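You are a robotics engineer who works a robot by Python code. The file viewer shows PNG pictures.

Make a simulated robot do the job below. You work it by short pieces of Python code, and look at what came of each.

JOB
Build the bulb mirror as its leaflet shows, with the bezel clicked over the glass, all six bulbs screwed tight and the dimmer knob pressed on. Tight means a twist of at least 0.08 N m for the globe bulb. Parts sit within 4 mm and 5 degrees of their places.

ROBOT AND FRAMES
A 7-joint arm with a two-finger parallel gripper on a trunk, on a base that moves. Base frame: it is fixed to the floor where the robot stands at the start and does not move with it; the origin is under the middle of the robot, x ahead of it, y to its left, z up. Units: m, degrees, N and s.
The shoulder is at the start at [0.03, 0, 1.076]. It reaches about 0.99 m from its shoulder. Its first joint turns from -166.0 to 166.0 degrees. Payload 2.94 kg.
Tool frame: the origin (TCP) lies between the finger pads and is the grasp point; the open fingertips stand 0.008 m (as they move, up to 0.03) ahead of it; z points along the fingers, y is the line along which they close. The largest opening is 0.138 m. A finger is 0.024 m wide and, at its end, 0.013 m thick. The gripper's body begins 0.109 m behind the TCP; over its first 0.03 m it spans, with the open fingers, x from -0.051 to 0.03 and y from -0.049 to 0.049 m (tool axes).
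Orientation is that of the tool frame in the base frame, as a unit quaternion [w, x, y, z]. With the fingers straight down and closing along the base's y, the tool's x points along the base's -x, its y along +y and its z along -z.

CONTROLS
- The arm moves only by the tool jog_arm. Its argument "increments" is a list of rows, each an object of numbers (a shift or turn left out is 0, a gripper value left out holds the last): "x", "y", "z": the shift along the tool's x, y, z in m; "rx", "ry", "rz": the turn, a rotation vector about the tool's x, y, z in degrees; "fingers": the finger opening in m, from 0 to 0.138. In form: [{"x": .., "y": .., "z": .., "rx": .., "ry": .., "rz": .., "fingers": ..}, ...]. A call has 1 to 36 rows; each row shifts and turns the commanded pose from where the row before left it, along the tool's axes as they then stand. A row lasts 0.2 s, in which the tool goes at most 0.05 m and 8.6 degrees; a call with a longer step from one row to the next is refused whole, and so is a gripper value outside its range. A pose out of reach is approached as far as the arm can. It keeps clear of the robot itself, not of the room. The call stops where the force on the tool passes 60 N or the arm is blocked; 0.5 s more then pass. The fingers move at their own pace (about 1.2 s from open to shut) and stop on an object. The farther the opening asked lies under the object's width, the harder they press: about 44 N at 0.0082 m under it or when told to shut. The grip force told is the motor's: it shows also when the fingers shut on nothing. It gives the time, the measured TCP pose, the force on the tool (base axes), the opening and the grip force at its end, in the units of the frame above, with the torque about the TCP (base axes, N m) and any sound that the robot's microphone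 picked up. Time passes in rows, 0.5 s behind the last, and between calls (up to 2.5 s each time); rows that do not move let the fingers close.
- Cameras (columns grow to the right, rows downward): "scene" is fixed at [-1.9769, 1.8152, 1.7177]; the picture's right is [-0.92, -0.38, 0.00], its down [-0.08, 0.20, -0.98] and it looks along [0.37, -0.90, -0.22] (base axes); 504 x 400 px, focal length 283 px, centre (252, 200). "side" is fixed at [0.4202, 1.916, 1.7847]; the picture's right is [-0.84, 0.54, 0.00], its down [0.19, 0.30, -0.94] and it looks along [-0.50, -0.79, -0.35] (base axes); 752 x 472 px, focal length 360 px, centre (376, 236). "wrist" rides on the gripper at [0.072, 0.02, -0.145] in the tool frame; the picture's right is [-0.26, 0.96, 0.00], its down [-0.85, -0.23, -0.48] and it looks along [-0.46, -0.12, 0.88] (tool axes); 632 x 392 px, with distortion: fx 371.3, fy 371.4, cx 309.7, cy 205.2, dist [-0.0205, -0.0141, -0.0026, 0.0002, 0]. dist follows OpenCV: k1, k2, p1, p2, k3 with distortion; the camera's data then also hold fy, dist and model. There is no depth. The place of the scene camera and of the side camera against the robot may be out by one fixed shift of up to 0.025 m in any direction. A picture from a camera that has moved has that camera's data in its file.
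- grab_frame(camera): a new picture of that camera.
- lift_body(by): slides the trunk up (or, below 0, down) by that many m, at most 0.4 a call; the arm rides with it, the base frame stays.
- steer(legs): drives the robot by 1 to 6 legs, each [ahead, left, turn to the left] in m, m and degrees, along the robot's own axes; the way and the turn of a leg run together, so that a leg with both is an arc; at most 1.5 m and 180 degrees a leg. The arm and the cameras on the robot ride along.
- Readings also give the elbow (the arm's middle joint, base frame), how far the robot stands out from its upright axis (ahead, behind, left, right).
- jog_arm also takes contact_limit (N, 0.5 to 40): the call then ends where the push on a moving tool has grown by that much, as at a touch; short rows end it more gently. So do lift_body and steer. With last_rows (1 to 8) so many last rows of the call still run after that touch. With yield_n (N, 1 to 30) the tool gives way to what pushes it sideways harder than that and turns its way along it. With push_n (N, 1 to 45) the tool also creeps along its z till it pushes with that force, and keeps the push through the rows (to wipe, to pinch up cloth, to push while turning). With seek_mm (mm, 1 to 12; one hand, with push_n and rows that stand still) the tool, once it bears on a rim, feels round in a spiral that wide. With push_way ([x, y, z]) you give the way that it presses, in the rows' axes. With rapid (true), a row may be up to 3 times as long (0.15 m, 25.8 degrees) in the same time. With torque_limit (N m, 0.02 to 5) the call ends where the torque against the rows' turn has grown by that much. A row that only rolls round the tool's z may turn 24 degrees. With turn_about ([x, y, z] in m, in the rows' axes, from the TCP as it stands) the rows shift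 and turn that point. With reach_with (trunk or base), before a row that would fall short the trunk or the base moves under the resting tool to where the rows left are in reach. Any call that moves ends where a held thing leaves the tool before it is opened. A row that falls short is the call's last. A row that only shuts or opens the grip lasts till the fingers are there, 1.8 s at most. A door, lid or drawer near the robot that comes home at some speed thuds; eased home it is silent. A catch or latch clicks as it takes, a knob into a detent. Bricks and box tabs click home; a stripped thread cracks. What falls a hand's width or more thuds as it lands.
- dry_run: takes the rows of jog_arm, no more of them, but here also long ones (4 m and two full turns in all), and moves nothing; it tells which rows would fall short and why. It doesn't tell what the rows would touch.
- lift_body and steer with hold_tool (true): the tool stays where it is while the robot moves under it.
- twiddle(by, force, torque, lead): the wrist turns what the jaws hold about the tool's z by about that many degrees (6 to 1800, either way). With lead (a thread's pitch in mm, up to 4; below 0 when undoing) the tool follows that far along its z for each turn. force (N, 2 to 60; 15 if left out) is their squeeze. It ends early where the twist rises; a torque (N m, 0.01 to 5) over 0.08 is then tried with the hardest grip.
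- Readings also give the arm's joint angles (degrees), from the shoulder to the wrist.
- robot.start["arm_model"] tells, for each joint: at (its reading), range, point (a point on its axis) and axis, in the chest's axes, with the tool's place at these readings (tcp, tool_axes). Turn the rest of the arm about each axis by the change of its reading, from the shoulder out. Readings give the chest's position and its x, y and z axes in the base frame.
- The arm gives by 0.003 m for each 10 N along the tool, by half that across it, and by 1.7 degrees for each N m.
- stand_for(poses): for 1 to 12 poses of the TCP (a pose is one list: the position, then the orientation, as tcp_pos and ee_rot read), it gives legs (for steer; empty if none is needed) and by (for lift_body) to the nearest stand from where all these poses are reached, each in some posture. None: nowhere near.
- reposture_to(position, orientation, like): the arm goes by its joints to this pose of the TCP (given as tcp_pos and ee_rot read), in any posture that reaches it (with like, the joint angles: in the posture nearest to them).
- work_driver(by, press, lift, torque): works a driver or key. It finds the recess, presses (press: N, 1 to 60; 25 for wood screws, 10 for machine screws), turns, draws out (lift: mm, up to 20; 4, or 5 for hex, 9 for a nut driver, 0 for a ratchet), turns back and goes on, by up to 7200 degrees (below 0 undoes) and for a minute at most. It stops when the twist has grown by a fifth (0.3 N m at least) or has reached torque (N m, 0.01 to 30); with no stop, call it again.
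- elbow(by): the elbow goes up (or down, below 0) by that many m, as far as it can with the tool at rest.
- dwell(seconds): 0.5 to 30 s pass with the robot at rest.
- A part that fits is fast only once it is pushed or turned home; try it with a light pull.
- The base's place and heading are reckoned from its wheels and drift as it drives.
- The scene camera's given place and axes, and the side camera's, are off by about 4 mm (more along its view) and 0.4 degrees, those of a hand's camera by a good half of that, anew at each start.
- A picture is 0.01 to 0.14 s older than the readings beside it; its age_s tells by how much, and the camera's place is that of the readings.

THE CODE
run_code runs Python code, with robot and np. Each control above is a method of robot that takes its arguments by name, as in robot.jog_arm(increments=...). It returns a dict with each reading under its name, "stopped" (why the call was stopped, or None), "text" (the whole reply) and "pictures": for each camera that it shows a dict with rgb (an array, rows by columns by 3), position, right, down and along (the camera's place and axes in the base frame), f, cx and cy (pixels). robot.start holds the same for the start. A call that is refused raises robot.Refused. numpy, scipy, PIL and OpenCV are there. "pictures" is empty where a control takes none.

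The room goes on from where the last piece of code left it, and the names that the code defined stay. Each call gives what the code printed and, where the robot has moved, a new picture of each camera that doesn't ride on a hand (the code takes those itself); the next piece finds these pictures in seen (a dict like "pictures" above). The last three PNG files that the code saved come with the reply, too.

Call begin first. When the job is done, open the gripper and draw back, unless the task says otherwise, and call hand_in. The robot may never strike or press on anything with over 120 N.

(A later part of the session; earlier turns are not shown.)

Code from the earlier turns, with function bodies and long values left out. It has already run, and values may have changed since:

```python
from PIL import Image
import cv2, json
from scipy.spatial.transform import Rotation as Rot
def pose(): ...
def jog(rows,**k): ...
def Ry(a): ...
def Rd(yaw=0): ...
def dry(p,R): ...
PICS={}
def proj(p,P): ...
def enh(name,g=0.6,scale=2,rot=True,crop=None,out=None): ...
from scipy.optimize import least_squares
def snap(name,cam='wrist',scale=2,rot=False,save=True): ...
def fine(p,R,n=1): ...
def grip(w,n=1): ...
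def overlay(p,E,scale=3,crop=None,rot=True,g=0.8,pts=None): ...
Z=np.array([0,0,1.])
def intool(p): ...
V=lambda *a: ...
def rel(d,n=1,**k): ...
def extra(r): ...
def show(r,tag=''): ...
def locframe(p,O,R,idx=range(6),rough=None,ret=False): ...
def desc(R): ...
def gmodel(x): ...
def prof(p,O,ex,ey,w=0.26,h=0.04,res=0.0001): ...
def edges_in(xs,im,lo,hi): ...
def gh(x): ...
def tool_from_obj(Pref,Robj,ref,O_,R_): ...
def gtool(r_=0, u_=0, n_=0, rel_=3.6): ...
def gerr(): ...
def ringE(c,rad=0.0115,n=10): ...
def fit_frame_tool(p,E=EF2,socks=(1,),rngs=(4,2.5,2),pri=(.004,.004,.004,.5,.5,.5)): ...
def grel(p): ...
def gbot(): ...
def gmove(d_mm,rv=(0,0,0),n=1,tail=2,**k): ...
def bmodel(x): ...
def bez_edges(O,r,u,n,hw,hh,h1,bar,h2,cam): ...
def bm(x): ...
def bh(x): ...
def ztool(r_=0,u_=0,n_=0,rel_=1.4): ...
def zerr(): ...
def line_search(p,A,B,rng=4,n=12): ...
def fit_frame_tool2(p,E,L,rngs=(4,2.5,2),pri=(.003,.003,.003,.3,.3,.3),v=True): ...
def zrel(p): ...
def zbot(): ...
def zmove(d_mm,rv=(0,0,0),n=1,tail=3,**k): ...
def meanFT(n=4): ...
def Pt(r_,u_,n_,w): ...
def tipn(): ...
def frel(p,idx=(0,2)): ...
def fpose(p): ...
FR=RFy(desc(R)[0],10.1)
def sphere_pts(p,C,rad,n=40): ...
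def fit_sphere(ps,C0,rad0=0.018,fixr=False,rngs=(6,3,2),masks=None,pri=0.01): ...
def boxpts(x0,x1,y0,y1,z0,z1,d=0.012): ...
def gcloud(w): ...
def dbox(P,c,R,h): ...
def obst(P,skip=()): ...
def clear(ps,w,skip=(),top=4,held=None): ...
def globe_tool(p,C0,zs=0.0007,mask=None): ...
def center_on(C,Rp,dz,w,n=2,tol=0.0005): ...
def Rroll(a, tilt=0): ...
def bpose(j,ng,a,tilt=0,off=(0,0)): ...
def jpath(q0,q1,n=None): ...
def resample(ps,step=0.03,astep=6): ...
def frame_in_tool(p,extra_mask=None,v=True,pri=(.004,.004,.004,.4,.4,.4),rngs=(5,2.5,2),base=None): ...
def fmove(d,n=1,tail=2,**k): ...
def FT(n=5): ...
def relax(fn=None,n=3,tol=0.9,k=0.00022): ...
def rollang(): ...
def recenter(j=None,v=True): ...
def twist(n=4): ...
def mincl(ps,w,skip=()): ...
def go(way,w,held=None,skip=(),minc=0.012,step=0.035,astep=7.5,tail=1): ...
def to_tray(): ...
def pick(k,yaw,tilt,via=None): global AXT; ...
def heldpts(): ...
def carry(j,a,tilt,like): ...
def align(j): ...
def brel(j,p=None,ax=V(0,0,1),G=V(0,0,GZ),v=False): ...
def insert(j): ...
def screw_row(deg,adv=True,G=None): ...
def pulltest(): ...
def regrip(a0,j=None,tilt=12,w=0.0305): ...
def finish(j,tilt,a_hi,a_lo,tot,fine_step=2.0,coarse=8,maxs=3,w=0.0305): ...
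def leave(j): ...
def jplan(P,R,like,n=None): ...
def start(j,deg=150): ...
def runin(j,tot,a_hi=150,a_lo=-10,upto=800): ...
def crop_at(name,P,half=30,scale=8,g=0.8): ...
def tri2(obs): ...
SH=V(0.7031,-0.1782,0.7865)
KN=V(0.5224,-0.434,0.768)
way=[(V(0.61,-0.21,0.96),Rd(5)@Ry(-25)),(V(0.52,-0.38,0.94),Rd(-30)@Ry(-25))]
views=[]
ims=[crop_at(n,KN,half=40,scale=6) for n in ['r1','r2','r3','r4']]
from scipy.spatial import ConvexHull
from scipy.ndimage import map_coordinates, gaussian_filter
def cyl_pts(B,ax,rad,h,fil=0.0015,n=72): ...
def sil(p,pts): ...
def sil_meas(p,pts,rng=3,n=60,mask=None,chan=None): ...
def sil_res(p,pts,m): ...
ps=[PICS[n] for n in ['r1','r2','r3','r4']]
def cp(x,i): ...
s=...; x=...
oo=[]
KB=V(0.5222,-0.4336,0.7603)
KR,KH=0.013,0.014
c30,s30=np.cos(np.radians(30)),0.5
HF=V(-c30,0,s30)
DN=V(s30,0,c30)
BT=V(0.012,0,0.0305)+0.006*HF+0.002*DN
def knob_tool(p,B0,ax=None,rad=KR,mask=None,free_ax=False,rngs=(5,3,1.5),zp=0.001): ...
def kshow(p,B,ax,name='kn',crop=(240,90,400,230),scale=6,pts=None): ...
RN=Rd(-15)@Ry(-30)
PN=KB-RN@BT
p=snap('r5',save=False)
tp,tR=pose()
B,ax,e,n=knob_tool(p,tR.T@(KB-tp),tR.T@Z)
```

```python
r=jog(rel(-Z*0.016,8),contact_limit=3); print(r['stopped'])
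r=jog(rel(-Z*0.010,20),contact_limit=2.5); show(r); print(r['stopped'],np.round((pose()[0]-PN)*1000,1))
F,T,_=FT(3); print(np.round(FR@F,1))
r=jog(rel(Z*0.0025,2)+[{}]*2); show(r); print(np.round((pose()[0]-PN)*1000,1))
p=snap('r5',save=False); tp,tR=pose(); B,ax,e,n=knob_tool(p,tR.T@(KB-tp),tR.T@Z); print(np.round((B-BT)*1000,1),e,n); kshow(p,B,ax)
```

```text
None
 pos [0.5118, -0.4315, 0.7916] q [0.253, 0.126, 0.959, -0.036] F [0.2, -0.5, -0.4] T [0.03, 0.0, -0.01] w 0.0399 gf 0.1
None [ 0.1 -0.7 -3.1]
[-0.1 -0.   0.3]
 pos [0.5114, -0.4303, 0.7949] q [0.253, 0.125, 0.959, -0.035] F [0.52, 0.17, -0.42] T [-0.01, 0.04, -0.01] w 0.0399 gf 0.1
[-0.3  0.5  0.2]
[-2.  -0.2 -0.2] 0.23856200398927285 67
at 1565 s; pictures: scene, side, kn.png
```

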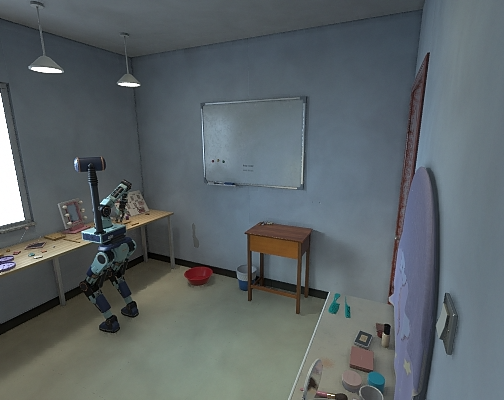

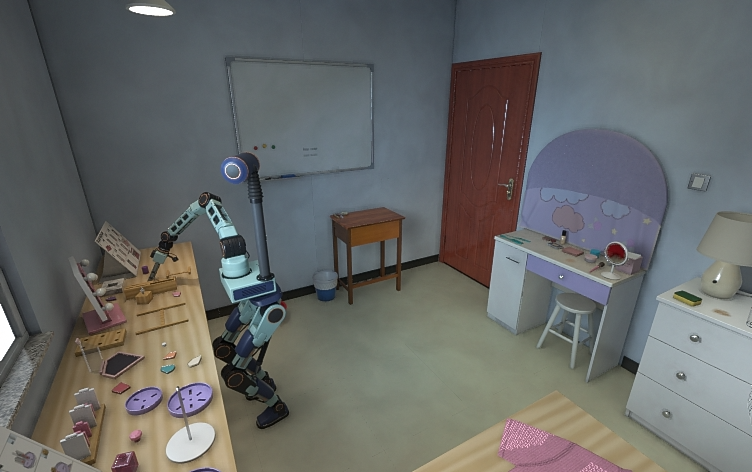

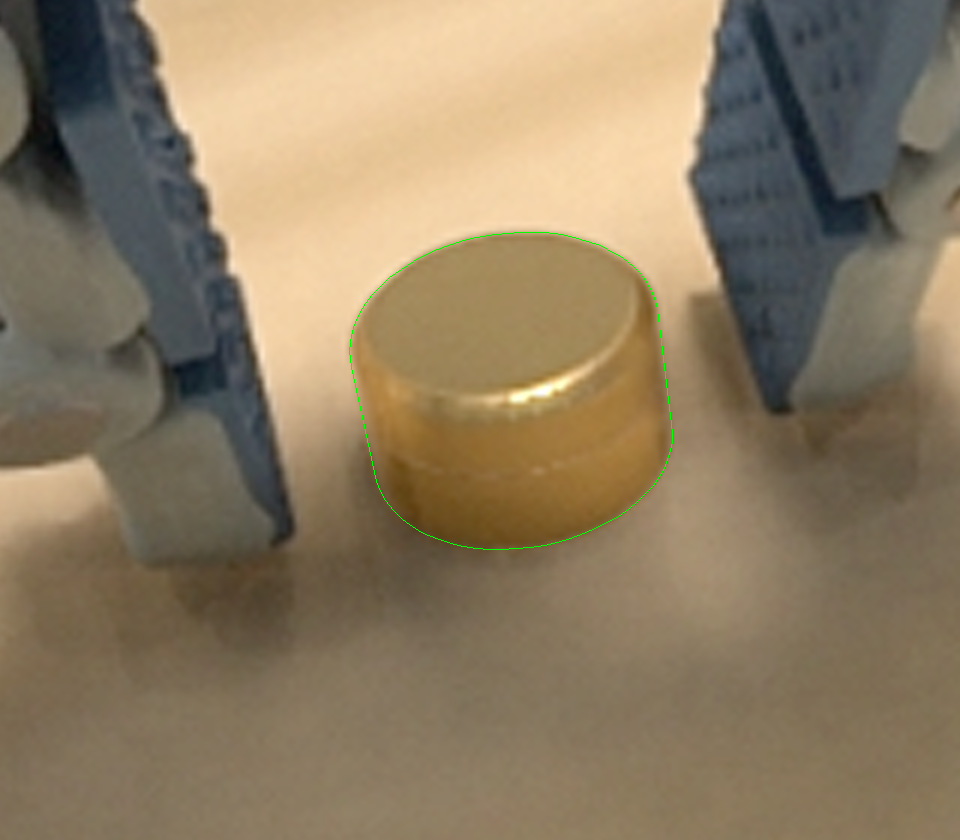

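```python
r=jog(rel(-Z*0.009,18),contact_limit=2.5); show(r); print(r['stopped'],np.round((pose()[0]-PN)*1000,1))
F,T,_=FT(3); print(np.round(FR@F,1))
for i in range(4):
    r=jog(rel(Z*0.0006,1)+[{}]*3); print(np.round((pose()[0]-PN)*1000,1),r['mean force'])
p=snap('r5',save=False); tp,tR=pose(); B,ax,e,n=knob_tool(p,tR.T@(KB-tp),tR.T@Z); print(np.round(B*1000,1),np.round((B-BT)*1000,1),e,n); kshow(p,B,ax)
```

```text
pos [0.5115, -0.4318, 0.7918] q [0.253, 0.125, 0.959, -0.035] F [-0.1, 0.2, 0.6] T [0.0, -0.04, 0.01] w 0.0399 gf 0.0
   >> stopped in row 10: the force on the tool changed by as much as was asked; the commanded pose now lies on the row's line, as far along as the tool got
stopped in row 10: the force on the tool changed by as much as was asked; the commanded pose now lies on the row's line, as far along as the tool got [-0.2 -1.  -2.9]
[-0.1 -0.2  0.6]
[-0.2 -1.  -2.8] [-0.13, 0.28, 0.39]
[-0.2 -0.4 -2. ] [0.08, 0.24, 0.07]
[-0.3 -0.6 -0.6] [0.28, 0.11, 0.3]
[-0.3 -0.6 -0.6] [-0.4, 0.1, 0.09]
[ 6.5  0.5 33.9] [-1.3  0.5 -1.3] 0.1905793346525826 68
at 1572 s; pictures: scene, side, kn.png
```

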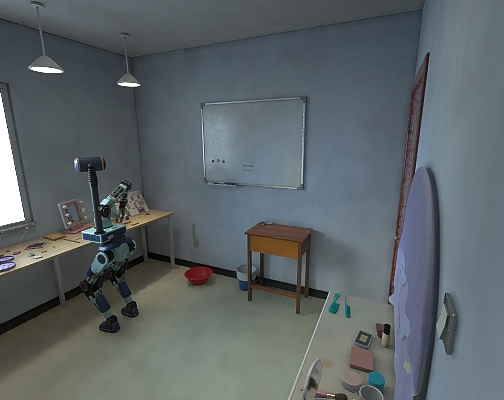

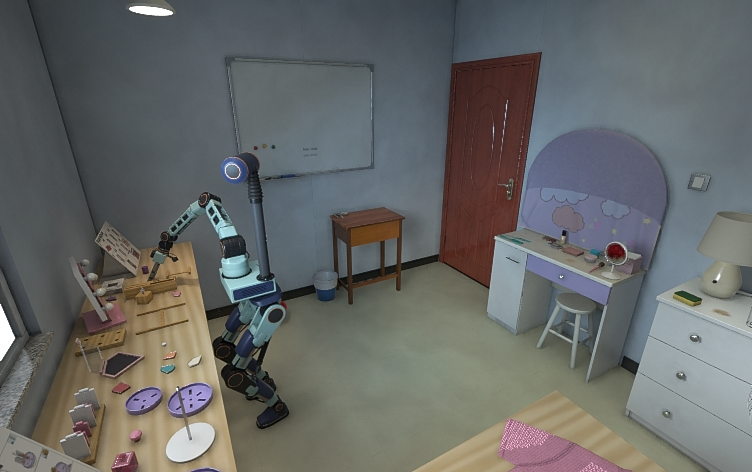

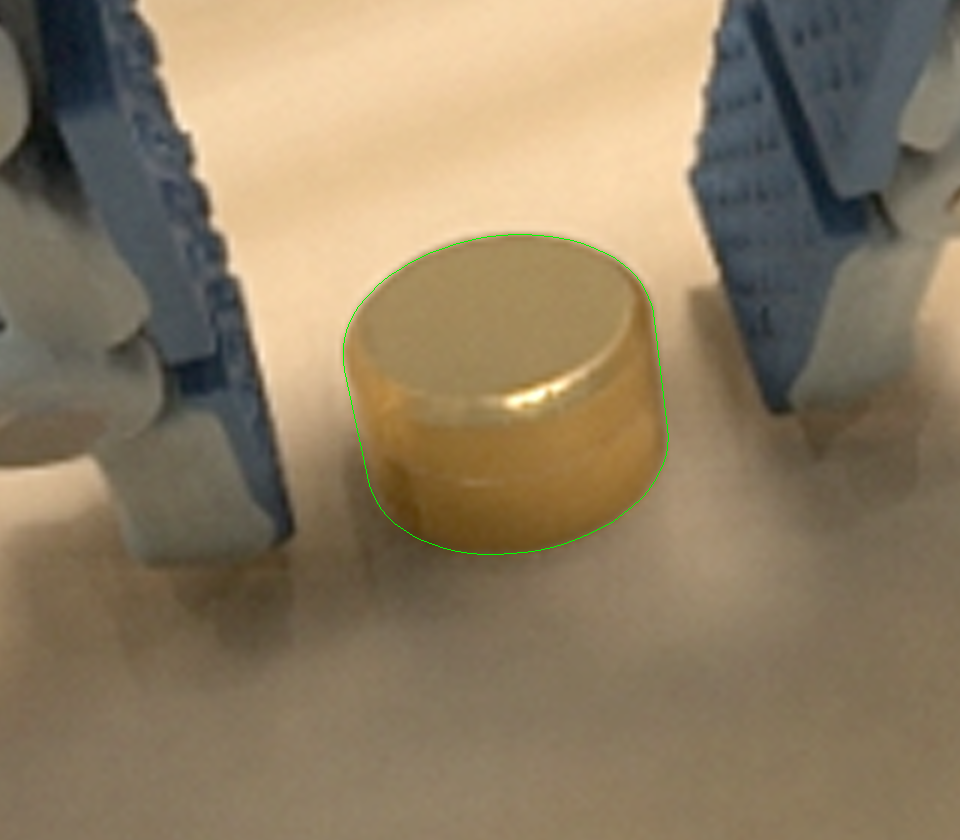

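```python
r=jog([{'fingers':0.030},{},{'fingers':0.023},{},{}]); show(r)
r=jog([{'fingers':0.017},{},{},{}]); show(r)
r=jog(rel(Z*0.01,5)+rel(Z*0.04,4)+[{}]*2); show(r)
p=snap('r6',save=False); KBT,KAX,e,n=knob_tool(p,B,-DN,free_ax=True,zp=0.0007); print(np.round(KBT*1000,1),np.round(KAX,3),-DN,e,n); kshow(p,KBT,KAX)
```

```text
pos [0.5115, -0.4314, 0.7941] q [0.253, 0.126, 0.959, -0.036] F [0.11, 0.13, -0.08] T [0.0, 0.01, 0.01] w 0.0254 gf 9.9
 pos [0.5115, -0.4314, 0.794] q [0.253, 0.126, 0.959, -0.036] F [-0.15, 0.1, 0.58] T [0.0, 0.0, 0.02] w 0.0254 gf 41.4
 pos [0.5123, -0.4306, 0.845] q [0.253, 0.125, 0.959, -0.035] F [-0.09, 0.33, 0.13] T [-0.03, -0.03, 0.0] w 0.0254 gf 40.6
[ 5.9  0.1 34.7] [-0.468 -0.01  -0.883] [-0.5   -0.    -0.866] 0.15857960503566915 70
at 1578 s; pictures: scene, side, kn.png
```

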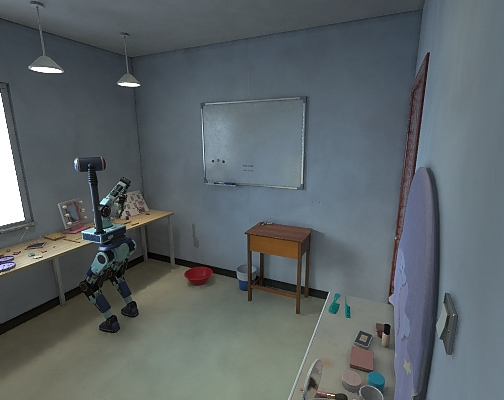

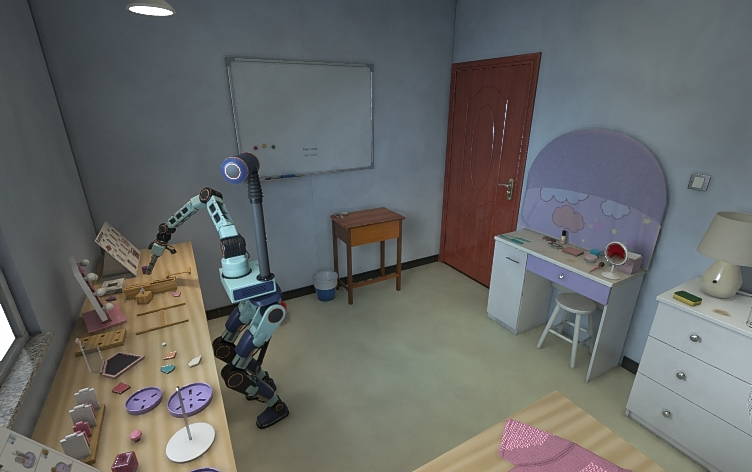

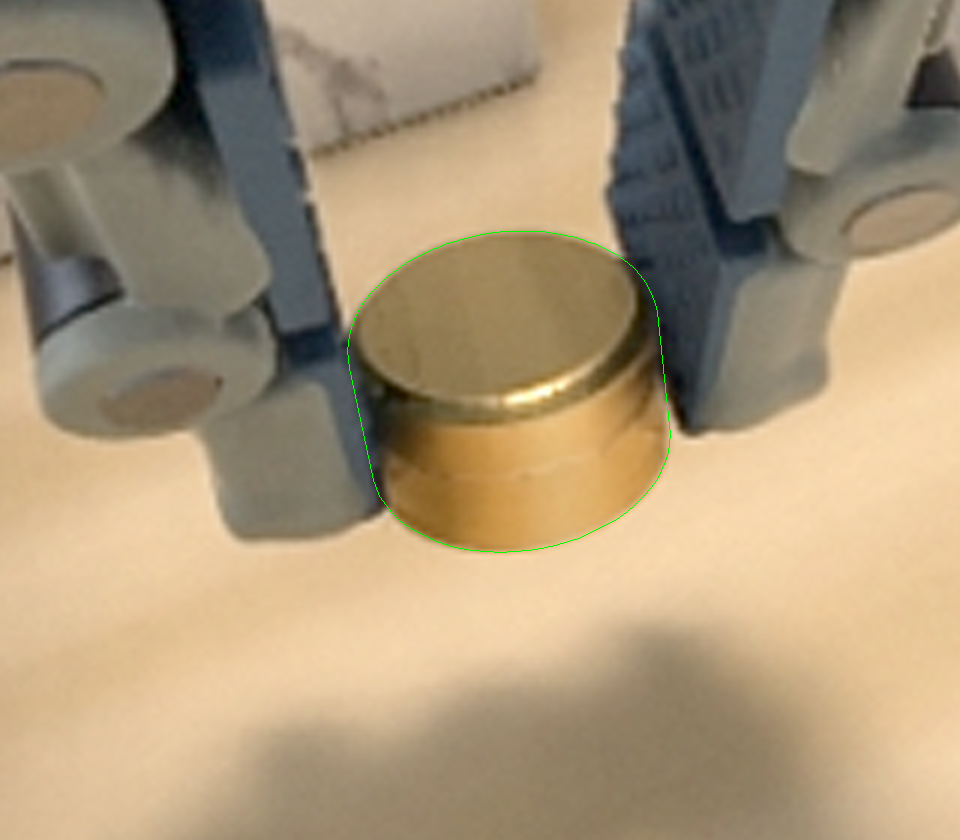

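```python
KBT,KAX,e,n=knob_tool(PICS['r6'],B,-DN,zp=0.0005); print(np.round(KBT*1000,1),e)
HK=cyl_pts(KBT,-DN,KR,KH,n=12)
RK=Rd(10)@Ry(-30); PK=SH-RK@KBT   # knob bottom on the shaft's top
p,R=pose()
go([(V(p[0],p[1],0.93),R),(V(0.60,-0.24,0.95),Rd(0)@Ry(-30)),(PK-RK[:,2]*0.07+Z*0.025,RK),(PK-RK[:,2]*0.015+Z*0.014,RK),(PK+Z*0.014,RK)],0.026,HK,minc=0.008,step=0.025,tail=3)
fine(PK+Z*0.014,RK)
p=snap('r7',save=False); tp,tR=pose(); kshow(p,KBT,-DN,pts=[tR.T@(SH-tp),tR.T@(SH-Z*0.0087-tp)],crop=(240,80,400,230)); enh('r7',0.8)
```

```text
[ 6.5  0.2 33.7] 0.2530428896009269
  clear: [('held', 'blk', 14, 21), ('fing', 's2', 14, 21), ('fing', 'blk', 14, 21)]
  at [0.6909, -0.1802, 0.8313] err [-1.2  0.1 -1.6] [63.8, 52.0, 42.0, 96.5, -26.6, 20.7, -27.0]
at 1583 s; pictures: scene, side, kn.png, r7.png
```

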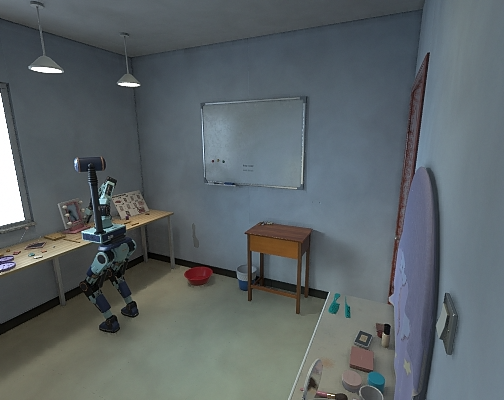

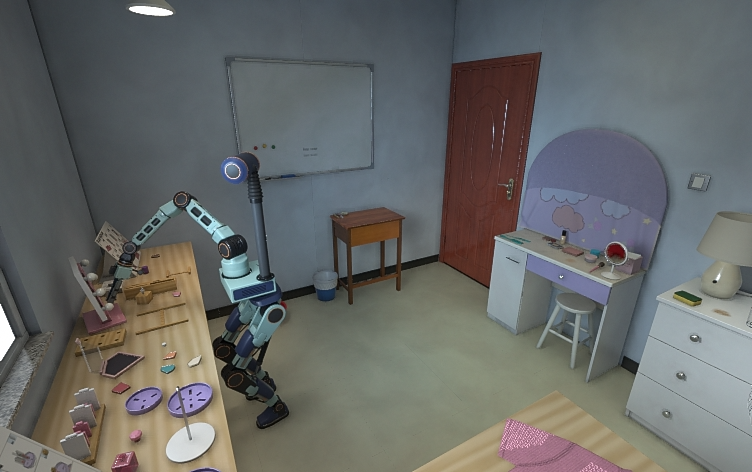

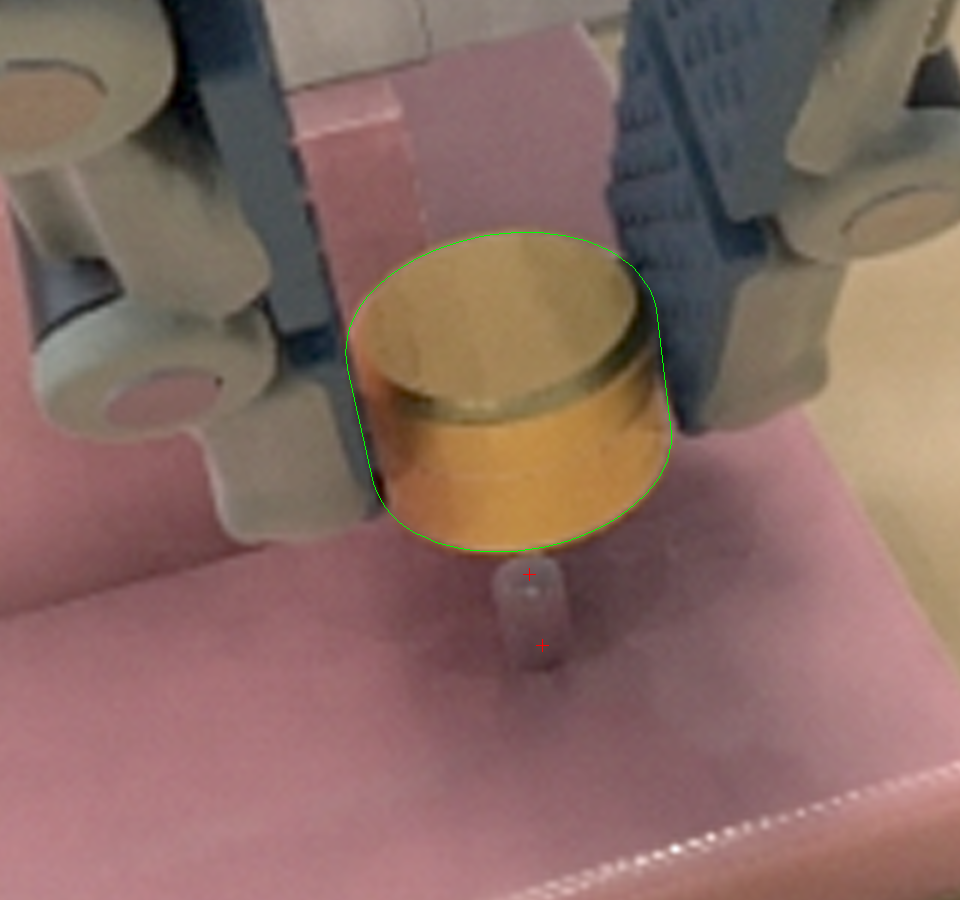

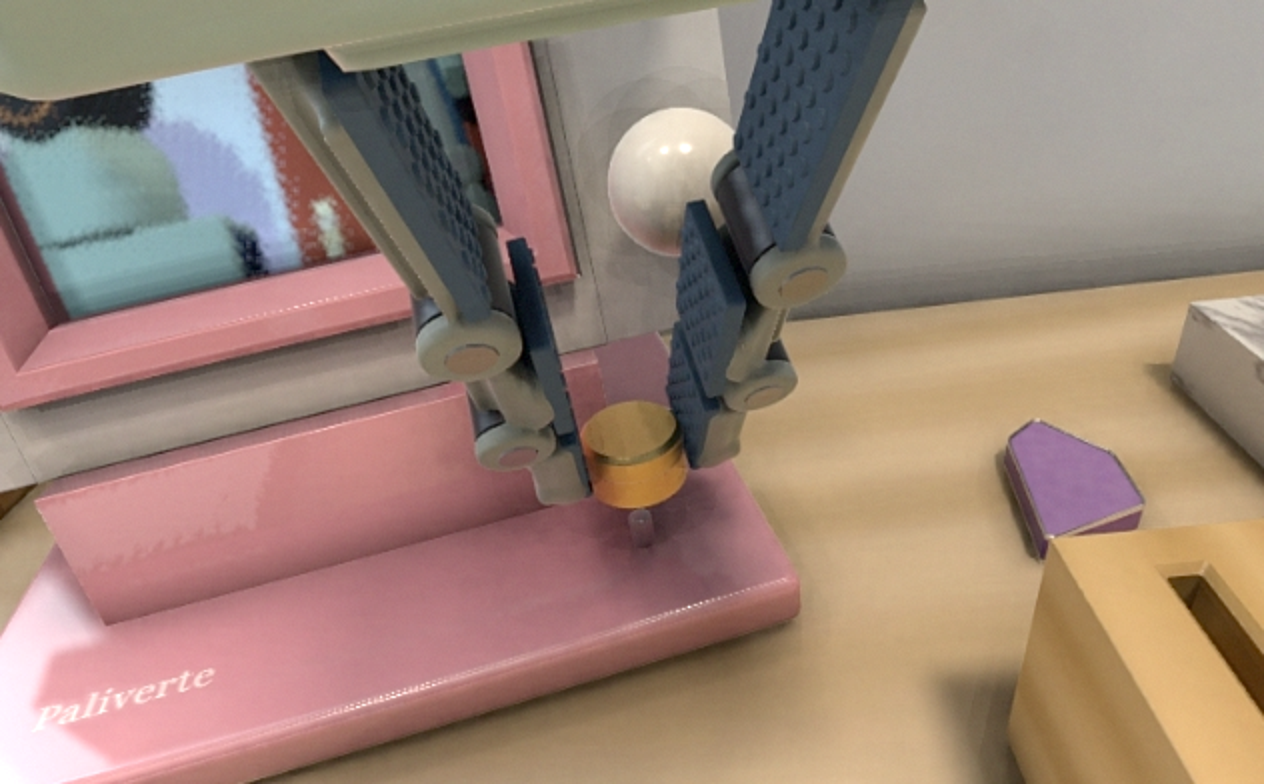

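```python
def kst(r=None):
    tp,tR=pose(); print('  knob bottom - shaft top (mm)',np.round((tp+tR@KBT-SH)*1000,1), r.get('mean force',r.get('force')) if r else '')
r=jog(rel(-Z*0.010,5)+[{}]); kst(r)
fine(PK+Z*0.004,RK); kst()
r=jog(rel(-Z*0.014,28),contact_limit=3); extra(r); print(r['stopped']); kst(r)
r=jog([{}]*4); kst(r); print(r['ft_torque'])
p=snap('r8',save=False); tp,tR=pose(); kshow(p,KBT,-DN,pts=[tR.T@(SH-Z*0.0087-tp)],crop=(240,80,400,230))
```

```text
knob bottom - shaft top (mm) [-0.4 -1.1  6.3] [0.6, 0.4, -0.1]
  knob bottom - shaft top (mm) [1.6 1.9 2.2] 
   >> stopped in row 7: the force on the tool changed by as much as was asked; the commanded pose now lies on the row's line, as far along as the tool got
stopped in row 7: the force on the tool changed by as much as was asked; the commanded pose now lies on the row's line, as far along as the tool got
  knob bottom - shaft top (mm) [-0.7  0.1  0.6] [-1.1, -0.4, -1.0]
  knob bottom - shaft top (mm) [-0.3  0.1  1.1] [-0.77, -0.02, -0.33]
[-0.01, 0.04, -0.03]
at 1588 s; pictures: scene, side, kn.png
```

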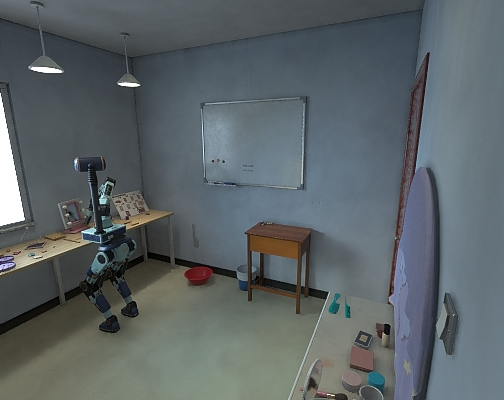

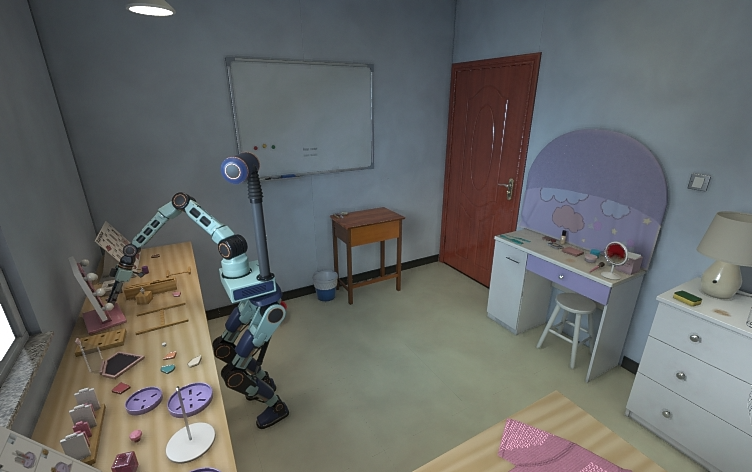

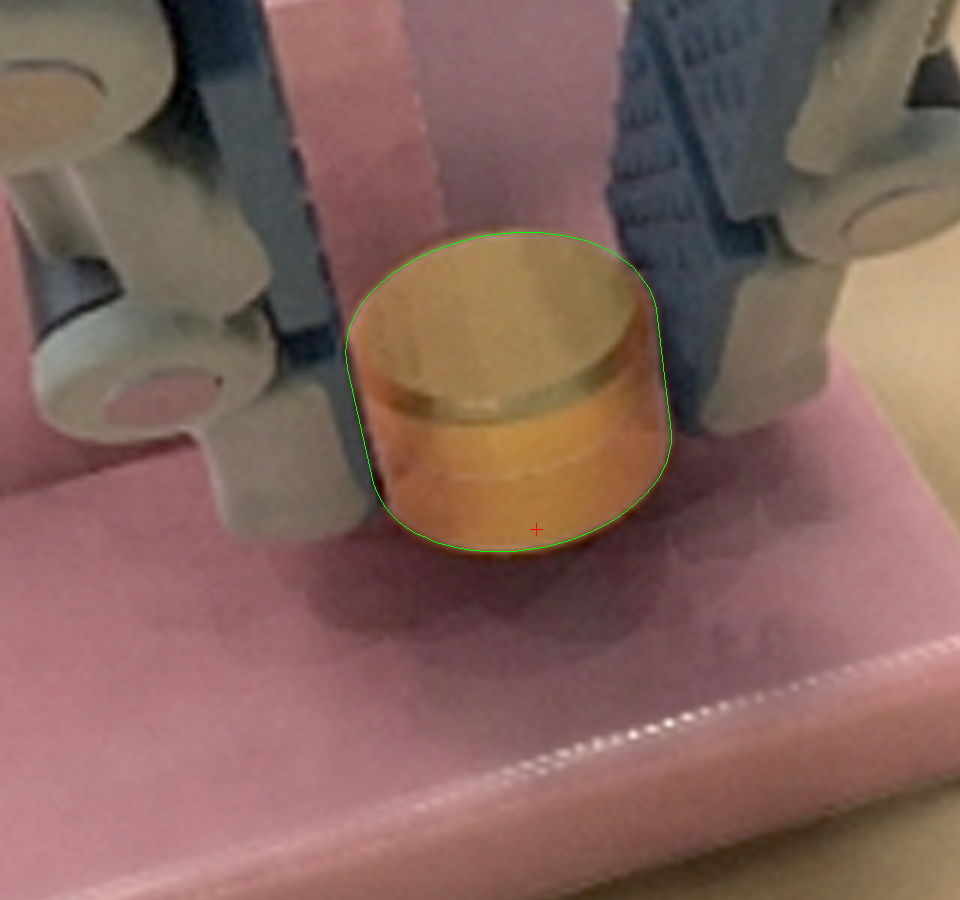

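```python
for i in range(14):
    r=jog(rel(-Z*0.0006,1)+[{}]*3); extra(r); kst(r); F=np.array(r['mean force'])
    if F[2]>6 or np.hypot(*F[:2])>5: break
print(r['ft_torque'])
```

```text
knob bottom - shaft top (mm) [-0.3 -0.1  0.8] [-0.73, -0.27, 1.93]
  knob bottom - shaft top (mm) [-0.2  0.9 -0.9] [-1.18, -0.86, -0.03]
  knob bottom - shaft top (mm) [-0.3  0.9 -0.8] [-1.03, -0.16, 0.05]
  knob bottom - shaft top (mm) [-0.2  0.9 -1.4] [-2.26, -0.96, 0.77]
  knob bottom - shaft top (mm) [-0.6 -0.  -1.5] [-2.4, -0.95, 0.7]
  knob bottom - shaft top (mm) [-0.6 -0.1 -1.9] [-2.73, -0.62, 1.03]
  knob bottom - shaft top (mm) [-0.1  0.3 -1.4] [-0.96, -0.6, 0.61]
  knob bottom - shaft top (mm) [-0.2  0.5 -2.4] [-0.17, -0.02, 0.06]
  knob bottom - shaft top (mm) [-0.2  0.5 -2.4] [-0.16, 0.35, -0.23]
  knob bottom - shaft top (mm) [ 0.5  0.2 -4.7] [0.07, 0.08, 0.13]
  knob bottom - shaft top (mm) [-0.5 -0.8 -4.8] [-1.77, -0.74, 0.08]
  knob bottom - shaft top (mm) [-0.5 -0.7 -4.8] [-2.2, -0.87, 0.23]
  knob bottom - shaft top (mm) [-0.6 -0.5 -5.2] [-1.17, -0.19, 0.97]
   >> heard: snap
  knob bottom - shaft top (mm) [-0.8 -0.6 -5. ] [-1.47, -0.38, 4.53]
[0.02, 0.0, 0.03]
at 1600 s; pictures: scene, side
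```

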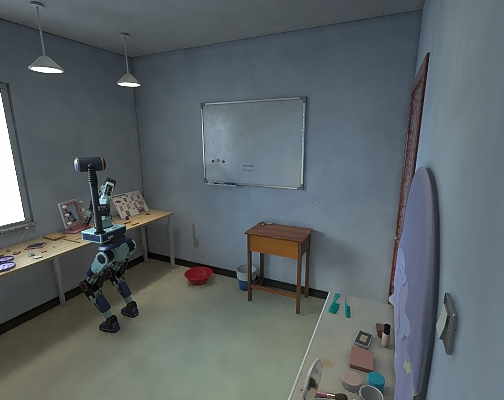

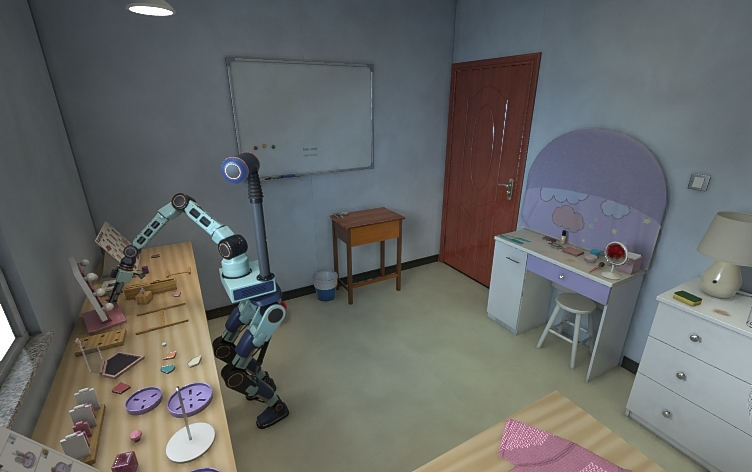

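```python
for i in range(16):
    F=np.array(r['mean force']); d=V(np.clip(F[0]*0.00012,-0.0004,0.0004),np.clip(F[1]*0.00012,-0.0004,0.0004),-0.0006)
    r=jog(rel(d,1)+[{}]*3); extra(r); kst(r); F=np.array(r['mean force'])
    if F[2]>20 or np.hypot(*F[:2])>8: break
print(r['ft_torque'],r['grip_width'])
p=snap('r9',save=False); tp,tR=pose(); print(knob_tool(p,KBT,-DN,zp=0.002)); kshow(p,KBT,-DN,crop=(240,80,400,230))
```

```text
knob bottom - shaft top (mm) [-0.8 -0.6 -5. ] [-0.83, -0.53, 4.25]
  knob bottom - shaft top (mm) [-0.8 -0.6 -5. ] [-0.79, -0.34, 4.32]
  knob bottom - shaft top (mm) [-0.7 -0.6 -5. ] [-1.37, 0.92, 5.84]
  knob bottom - shaft top (mm) [-0.7 -0.8 -5. ] [-1.72, 0.19, 7.97]
  knob bottom - shaft top (mm) [-0.7 -0.8 -5. ] [-1.78, 0.07, 7.53]
  knob bottom - shaft top (mm) [-1.5  0.6 -4.7] [-2.13, -0.04, 9.53]
  knob bottom - shaft top (mm) [-1.5  0.6 -4.7] [-0.41, 0.63, 9.09]
  knob bottom - shaft top (mm) [-1.5  0.6 -4.6] [-1.01, 0.17, 10.67]
  knob bottom - shaft top (mm) [-1.5  0.6 -4.6] [-0.97, 0.73, 10.61]
  knob bottom - shaft top (mm) [-1.5  0.6 -4.6] [-2.91, 0.72, 12.87]
  knob bottom - shaft top (mm) [-1.5  0.6 -4.7] [-3.24, 0.34, 12.73]
  knob bottom - shaft top (mm) [-1.5  0.6 -4.7] [-1.56, 0.68, 14.32]
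  knob bottom - shaft top (mm) [-1.6  0.6 -4.7] [-1.19, -0.07, 15.49]
  knob bottom - shaft top (mm) [-1.5  0.5 -4.7] [-1.38, -0.05, 15.27]
  knob bottom - shaft top (mm) [-1.5  0.5 -4.7] [-2.31, -0.07, 17.54]
  knob bottom - shaft top (mm) [-1.5  0.5 -4.7] [-0.34, 0.85, 18.71]
[0.03, -0.21, 0.04] 0.0254
(array([0.0064, 0.0003, 0.0334]), array([-0.5  , -0.   , -0.866]), 0.20650908628604725, 68)
at 1615 s; pictures: scene, side, kn.png
```

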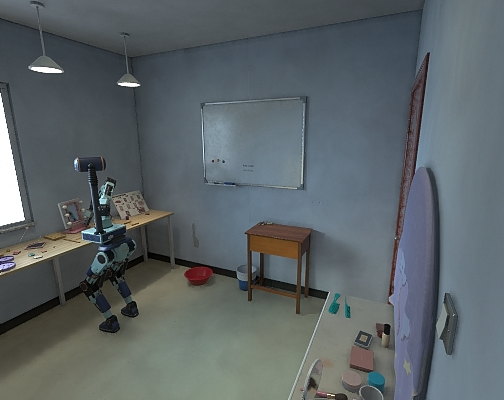

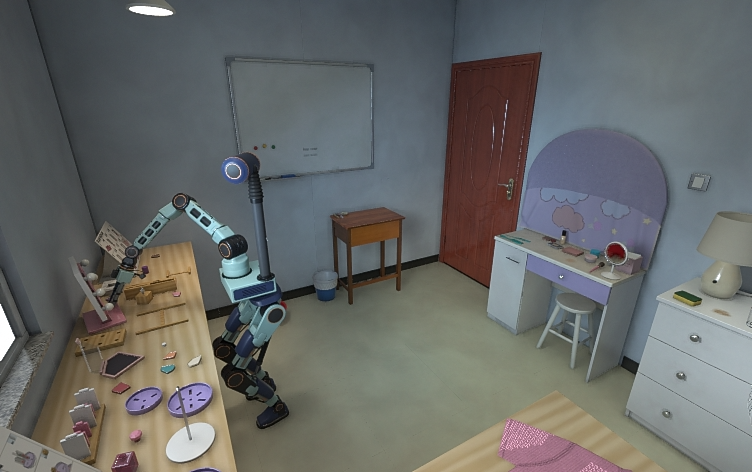

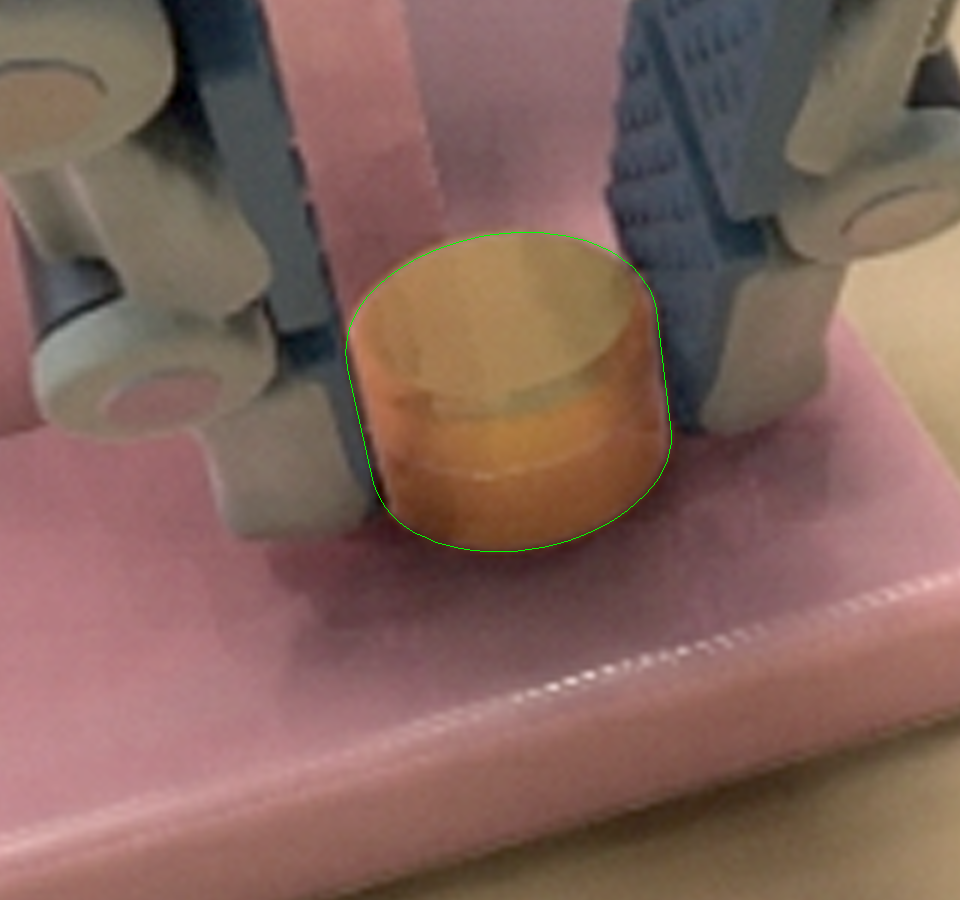

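```python
for i in range(26):
    F=np.array(r['mean force']); st=0.0012 if F[2]>6 else 0.0005
    d=V(np.clip(F[0]*0.00012,-0.0004,0.0004),np.clip(F[1]*0.00012,-0.0004,0.0004),st)
    r=jog(rel(d,1)+[{}]*3); extra(r); kst(r); F=np.array(r['mean force']); tp,tR=pose()
    if F[2]<-2.0 or (tp+tR@KBT-SH)[2]>-0.003: break
print(r['ft_torque'])
```

```text
knob bottom - shaft top (mm) [-1.5  0.6 -4.7] [-1.59, 0.07, 17.05]
  knob bottom - shaft top (mm) [-1.5  0.5 -4.7] [0.8, 0.3, 12.68]
  knob bottom - shaft top (mm) [-1.4  0.5 -4.8] [1.02, 0.27, 11.18]
  knob bottom - shaft top (mm) [-1.6  0.5 -4.8] [1.62, 0.27, 9.46]
  knob bottom - shaft top (mm) [-1.5  0.5 -4.7] [-0.2, -0.78, 7.84]
  knob bottom - shaft top (mm) [-1.5  0.5 -4.7] [0.0, -0.54, 6.25]
  knob bottom - shaft top (mm) [-1.7  0.4 -4.7] [0.42, -0.84, 4.95]
  knob bottom - shaft top (mm) [-1.7  0.4 -4.7] [1.4, -1.0, 2.44]
  knob bottom - shaft top (mm) [-1.7  0.5 -4.6] [1.8, 0.61, 1.81]
  knob bottom - shaft top (mm) [-1.7  0.5 -4.6] [2.58, 0.82, 2.48]
  knob bottom - shaft top (mm) [-1.8  0.5 -4.6] [2.94, 0.93, 2.42]
  knob bottom - shaft top (mm) [-1.7  0.5 -4.6] [3.36, 0.45, 0.71]
  knob bottom - shaft top (mm) [-1.7  0.4 -4.6] [1.42, 0.11, 0.98]
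  knob bottom - shaft top (mm) [-1.8  0.5 -4.7] [1.76, -1.51, -2.18]
[-0.19, -0.1, -0.04]
at 1627 s; pictures: scene, side
```

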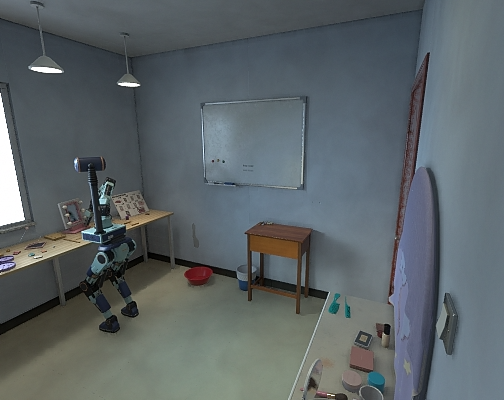

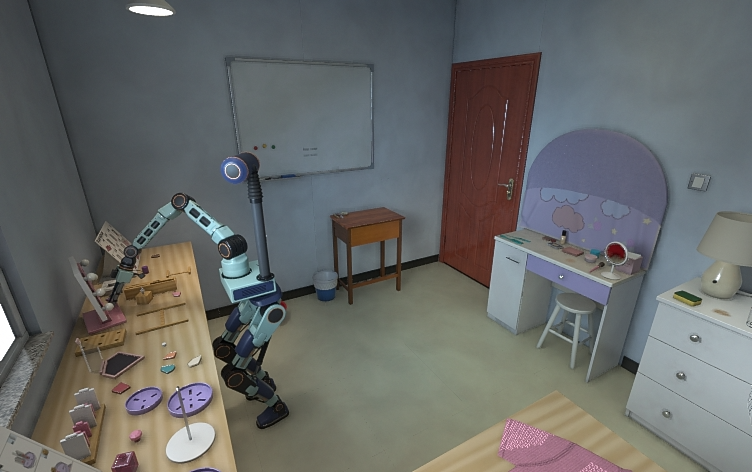

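```python
for i in range(10):
    F=np.array(r['mean force']); d=V(np.clip(F[0]*0.00012,-0.0004,0.0004),np.clip(F[1]*0.00012,-0.0004,0.0004),-0.0008)
    r=jog(rel(d,1)+[{}]*3); extra(r); kst(r)
    if r['mean force'][2]>6: break
for i in range(10):
    F=np.array(r['mean force']); d=V(np.clip(F[0]*0.00012,-0.0004,0.0004),np.clip(F[1]*0.00012,-0.0004,0.0004),0.0007)
    r=jog(rel(d,1)+[{}]*3); extra(r); kst(r)
    if r['mean force'][2]<2: break
r=jog([{'fingers':0.04},{},{},{}]); show(r); extra(r)
p,R=pose(); go([(p+Z*0.008-R[:,2]*0.012,R),(p+Z*0.01-R[:,2]*0.07,R)],0.04,minc=-0.002,step=0.008,tail=2)
p=snap('z1',save=False); enh('z1',0.8)
```

```text
knob bottom - shaft top (mm) [-1.7  0.5 -4.7] [-0.21, -0.84, -0.29]
  knob bottom - shaft top (mm) [-1.7  0.5 -4.7] [-0.42, -0.35, -0.47]
  knob bottom - shaft top (mm) [-1.8  0.5 -4.7] [-0.07, 0.2, 2.03]
  knob bottom - shaft top (mm) [-1.7  0.4 -4.6] [-0.54, 0.59, 4.06]
  knob bottom - shaft top (mm) [-1.7  0.4 -4.6] [1.24, 0.64, 6.1]
  knob bottom - shaft top (mm) [-1.7  0.5 -4.6] [0.19, 0.31, 4.06]
  knob bottom - shaft top (mm) [-1.7  0.5 -4.6] [-0.37, 0.13, 4.56]
  knob bottom - shaft top (mm) [-1.7  0.4 -4.6] [0.8, 0.09, 2.58]
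  knob bottom - shaft top (mm) [-1.7  0.4 -4.7] [0.82, -0.03, 0.25]
 pos [0.6905, -0.1796, 0.8144] q [0.256, -0.081, 0.963, 0.02] F [-0.25, 0.06, 0.12] T [-0.01, 0.0, 0.03] w 0.0396 gf 0.4
  clear: [('fing', 'plate', 2, 0), ('fing', 'table', 11, 0), ('fing', 'blk', 12, 0)]
  at [0.656, -0.1857, 0.8837] err [-0.2 -0.5 -1.5] [71.0, 44.6, 47.0, 102.1, -23.1, 23.9, -29.2]
at 1639 s; pictures: scene, side, z1.png
```

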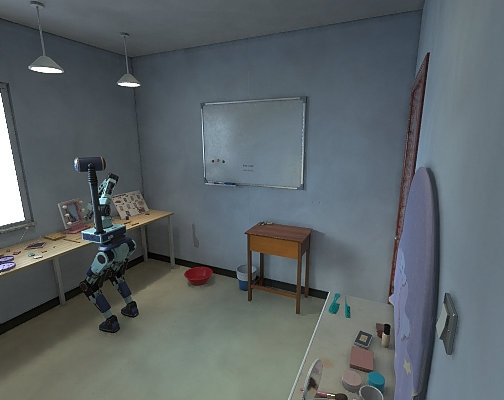

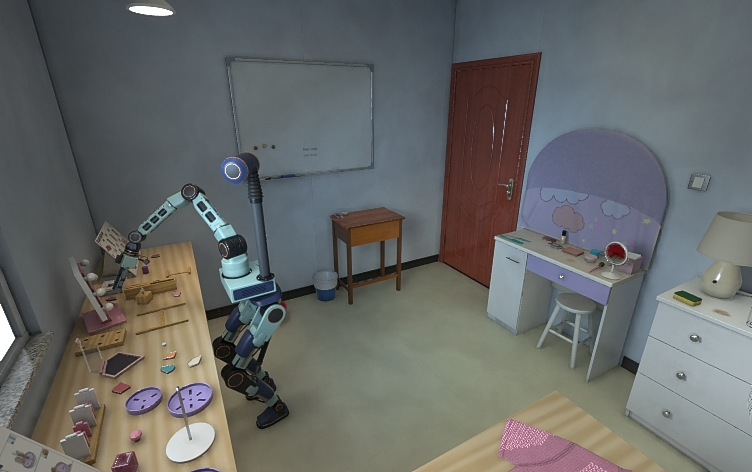

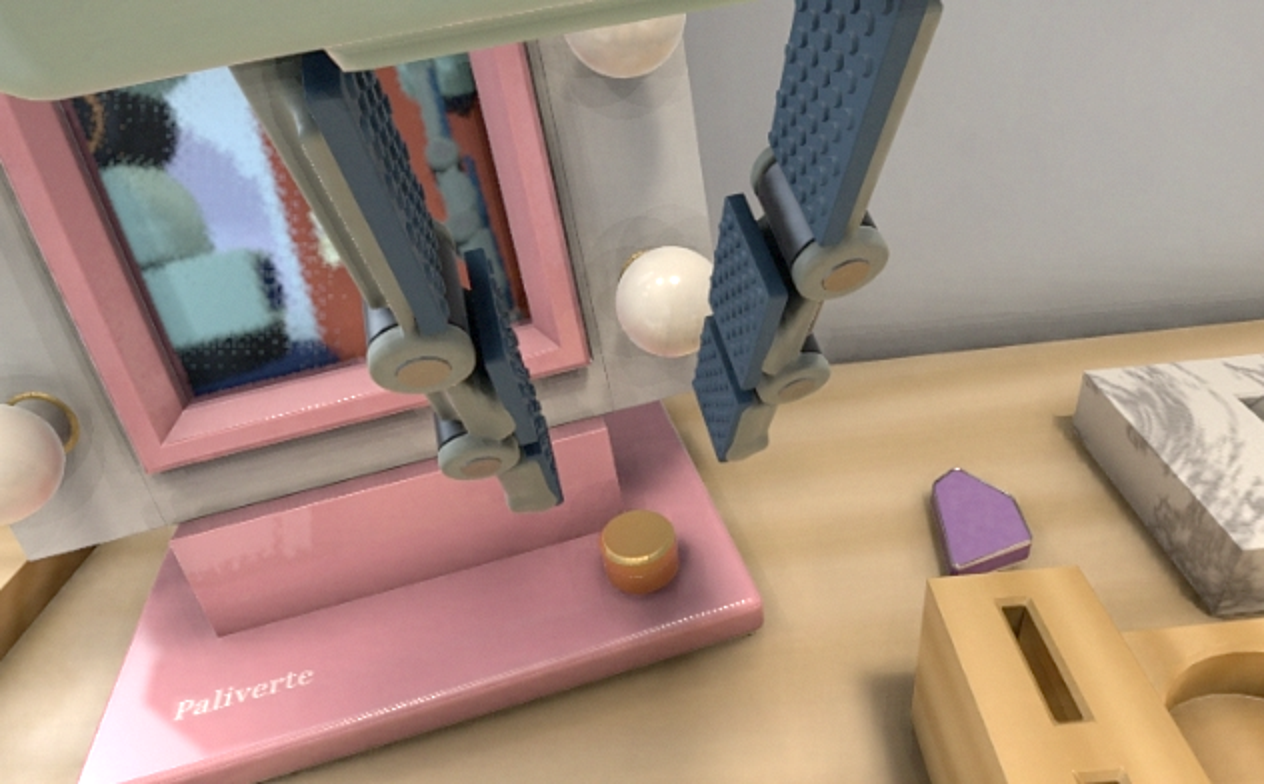

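```python
p,R=pose(); go([(p-R[:,2]*0.07+Z*0.02,R)],0.04,minc=0.01)
Rv=Rd(-12)@Ry(-48); Pv=V(0.56,-0.08,1.03)
print(dry(Pv,Rv)['text'])
go([(Pv,Rv)],0.04,minc=0.02,tail=2); grip(0.135)
p=snap('z2',save=False); enh('z2',0.8)
```

```text
clear: [('fing', 's2', 26, 0), ('fing', 'org', 43, 0), ('fing', 'bezel', 59, 0)]
  at [0.625, -0.1912, 0.9647] err [ 3.3 -0.   0.2] [81.9, 36.2, 56.9, 104.0, -16.7, 32.5, -33.5]
every row is in reach
every row is in reach
  clear: [('fing', 's1', 73, 0), ('fing', 's2', 89, 0), ('fing', 'atom', 102, 0)]
  at [0.5574, -0.0793, 1.0298] err [-2.6  0.7 -0.2] [140.8, 13.1, 117.7, 141.3, 5.6, -2.2, -20.8]
at 1643 s; pictures: scene, side, z2.png
```

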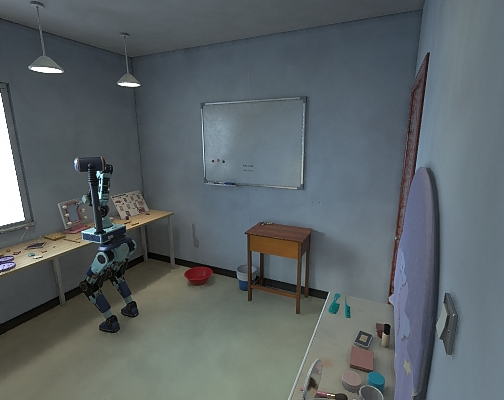

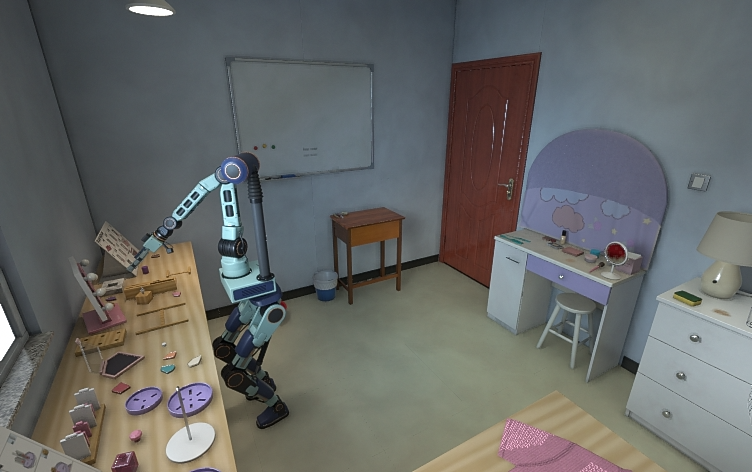

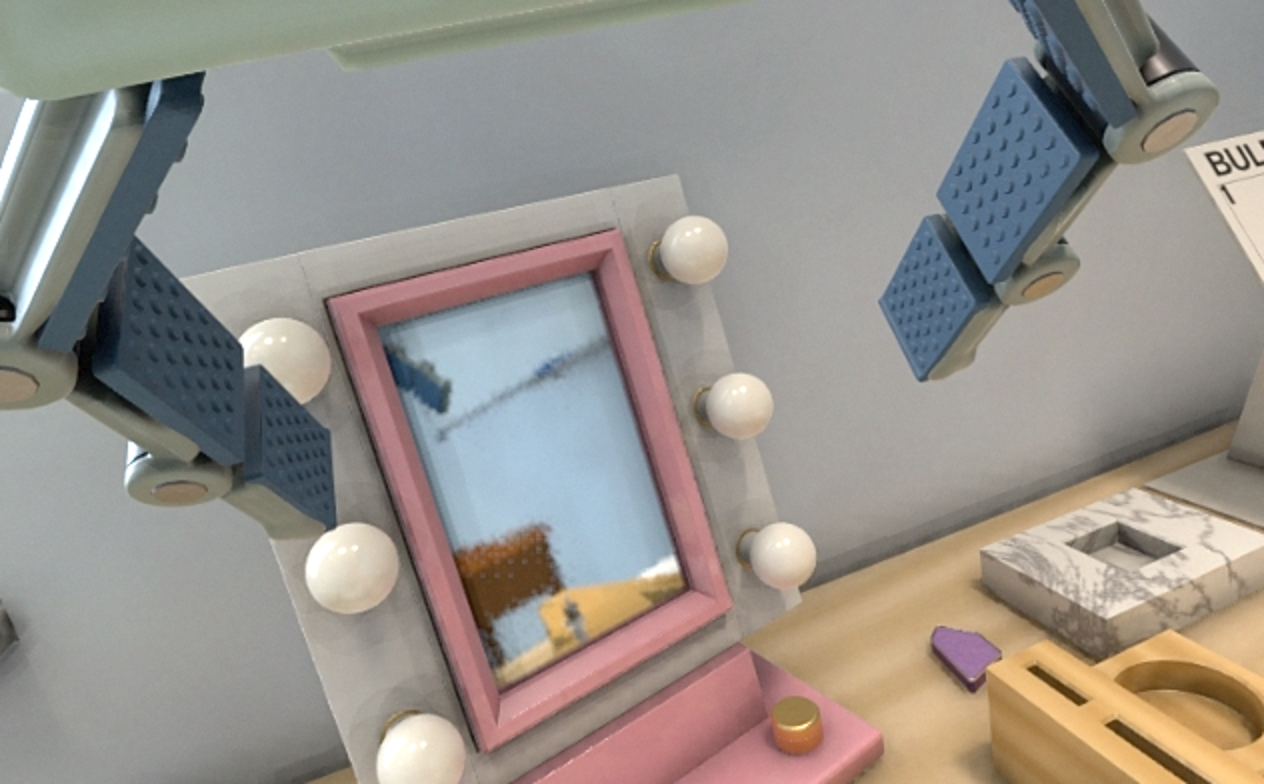

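```python
Rl=Rd(-48)@Ry(-35); Pl=V(0.55,-0.42,1.02)
print(dry(Pl,Rl)['text'])
go([(Pl,Rl)],0.135,minc=0.03,tail=3)
p=snap('z3',save=False); enh('z3',0.9,scale=3)
```

```text
every row is in reach
every row is in reach
  clear: [('fing', 's3', 112, 0), ('fing', 's4', 122, 0), ('fing', 's0', 133, 5)]
  at [0.5479, -0.4208, 1.0176] err [-2.1 -0.8 -2.4] [65.2, 26.7, 19.1, 94.2, -16.8, 26.1, 10.4]
at 1646 s; pictures: scene, side, z3.png
```

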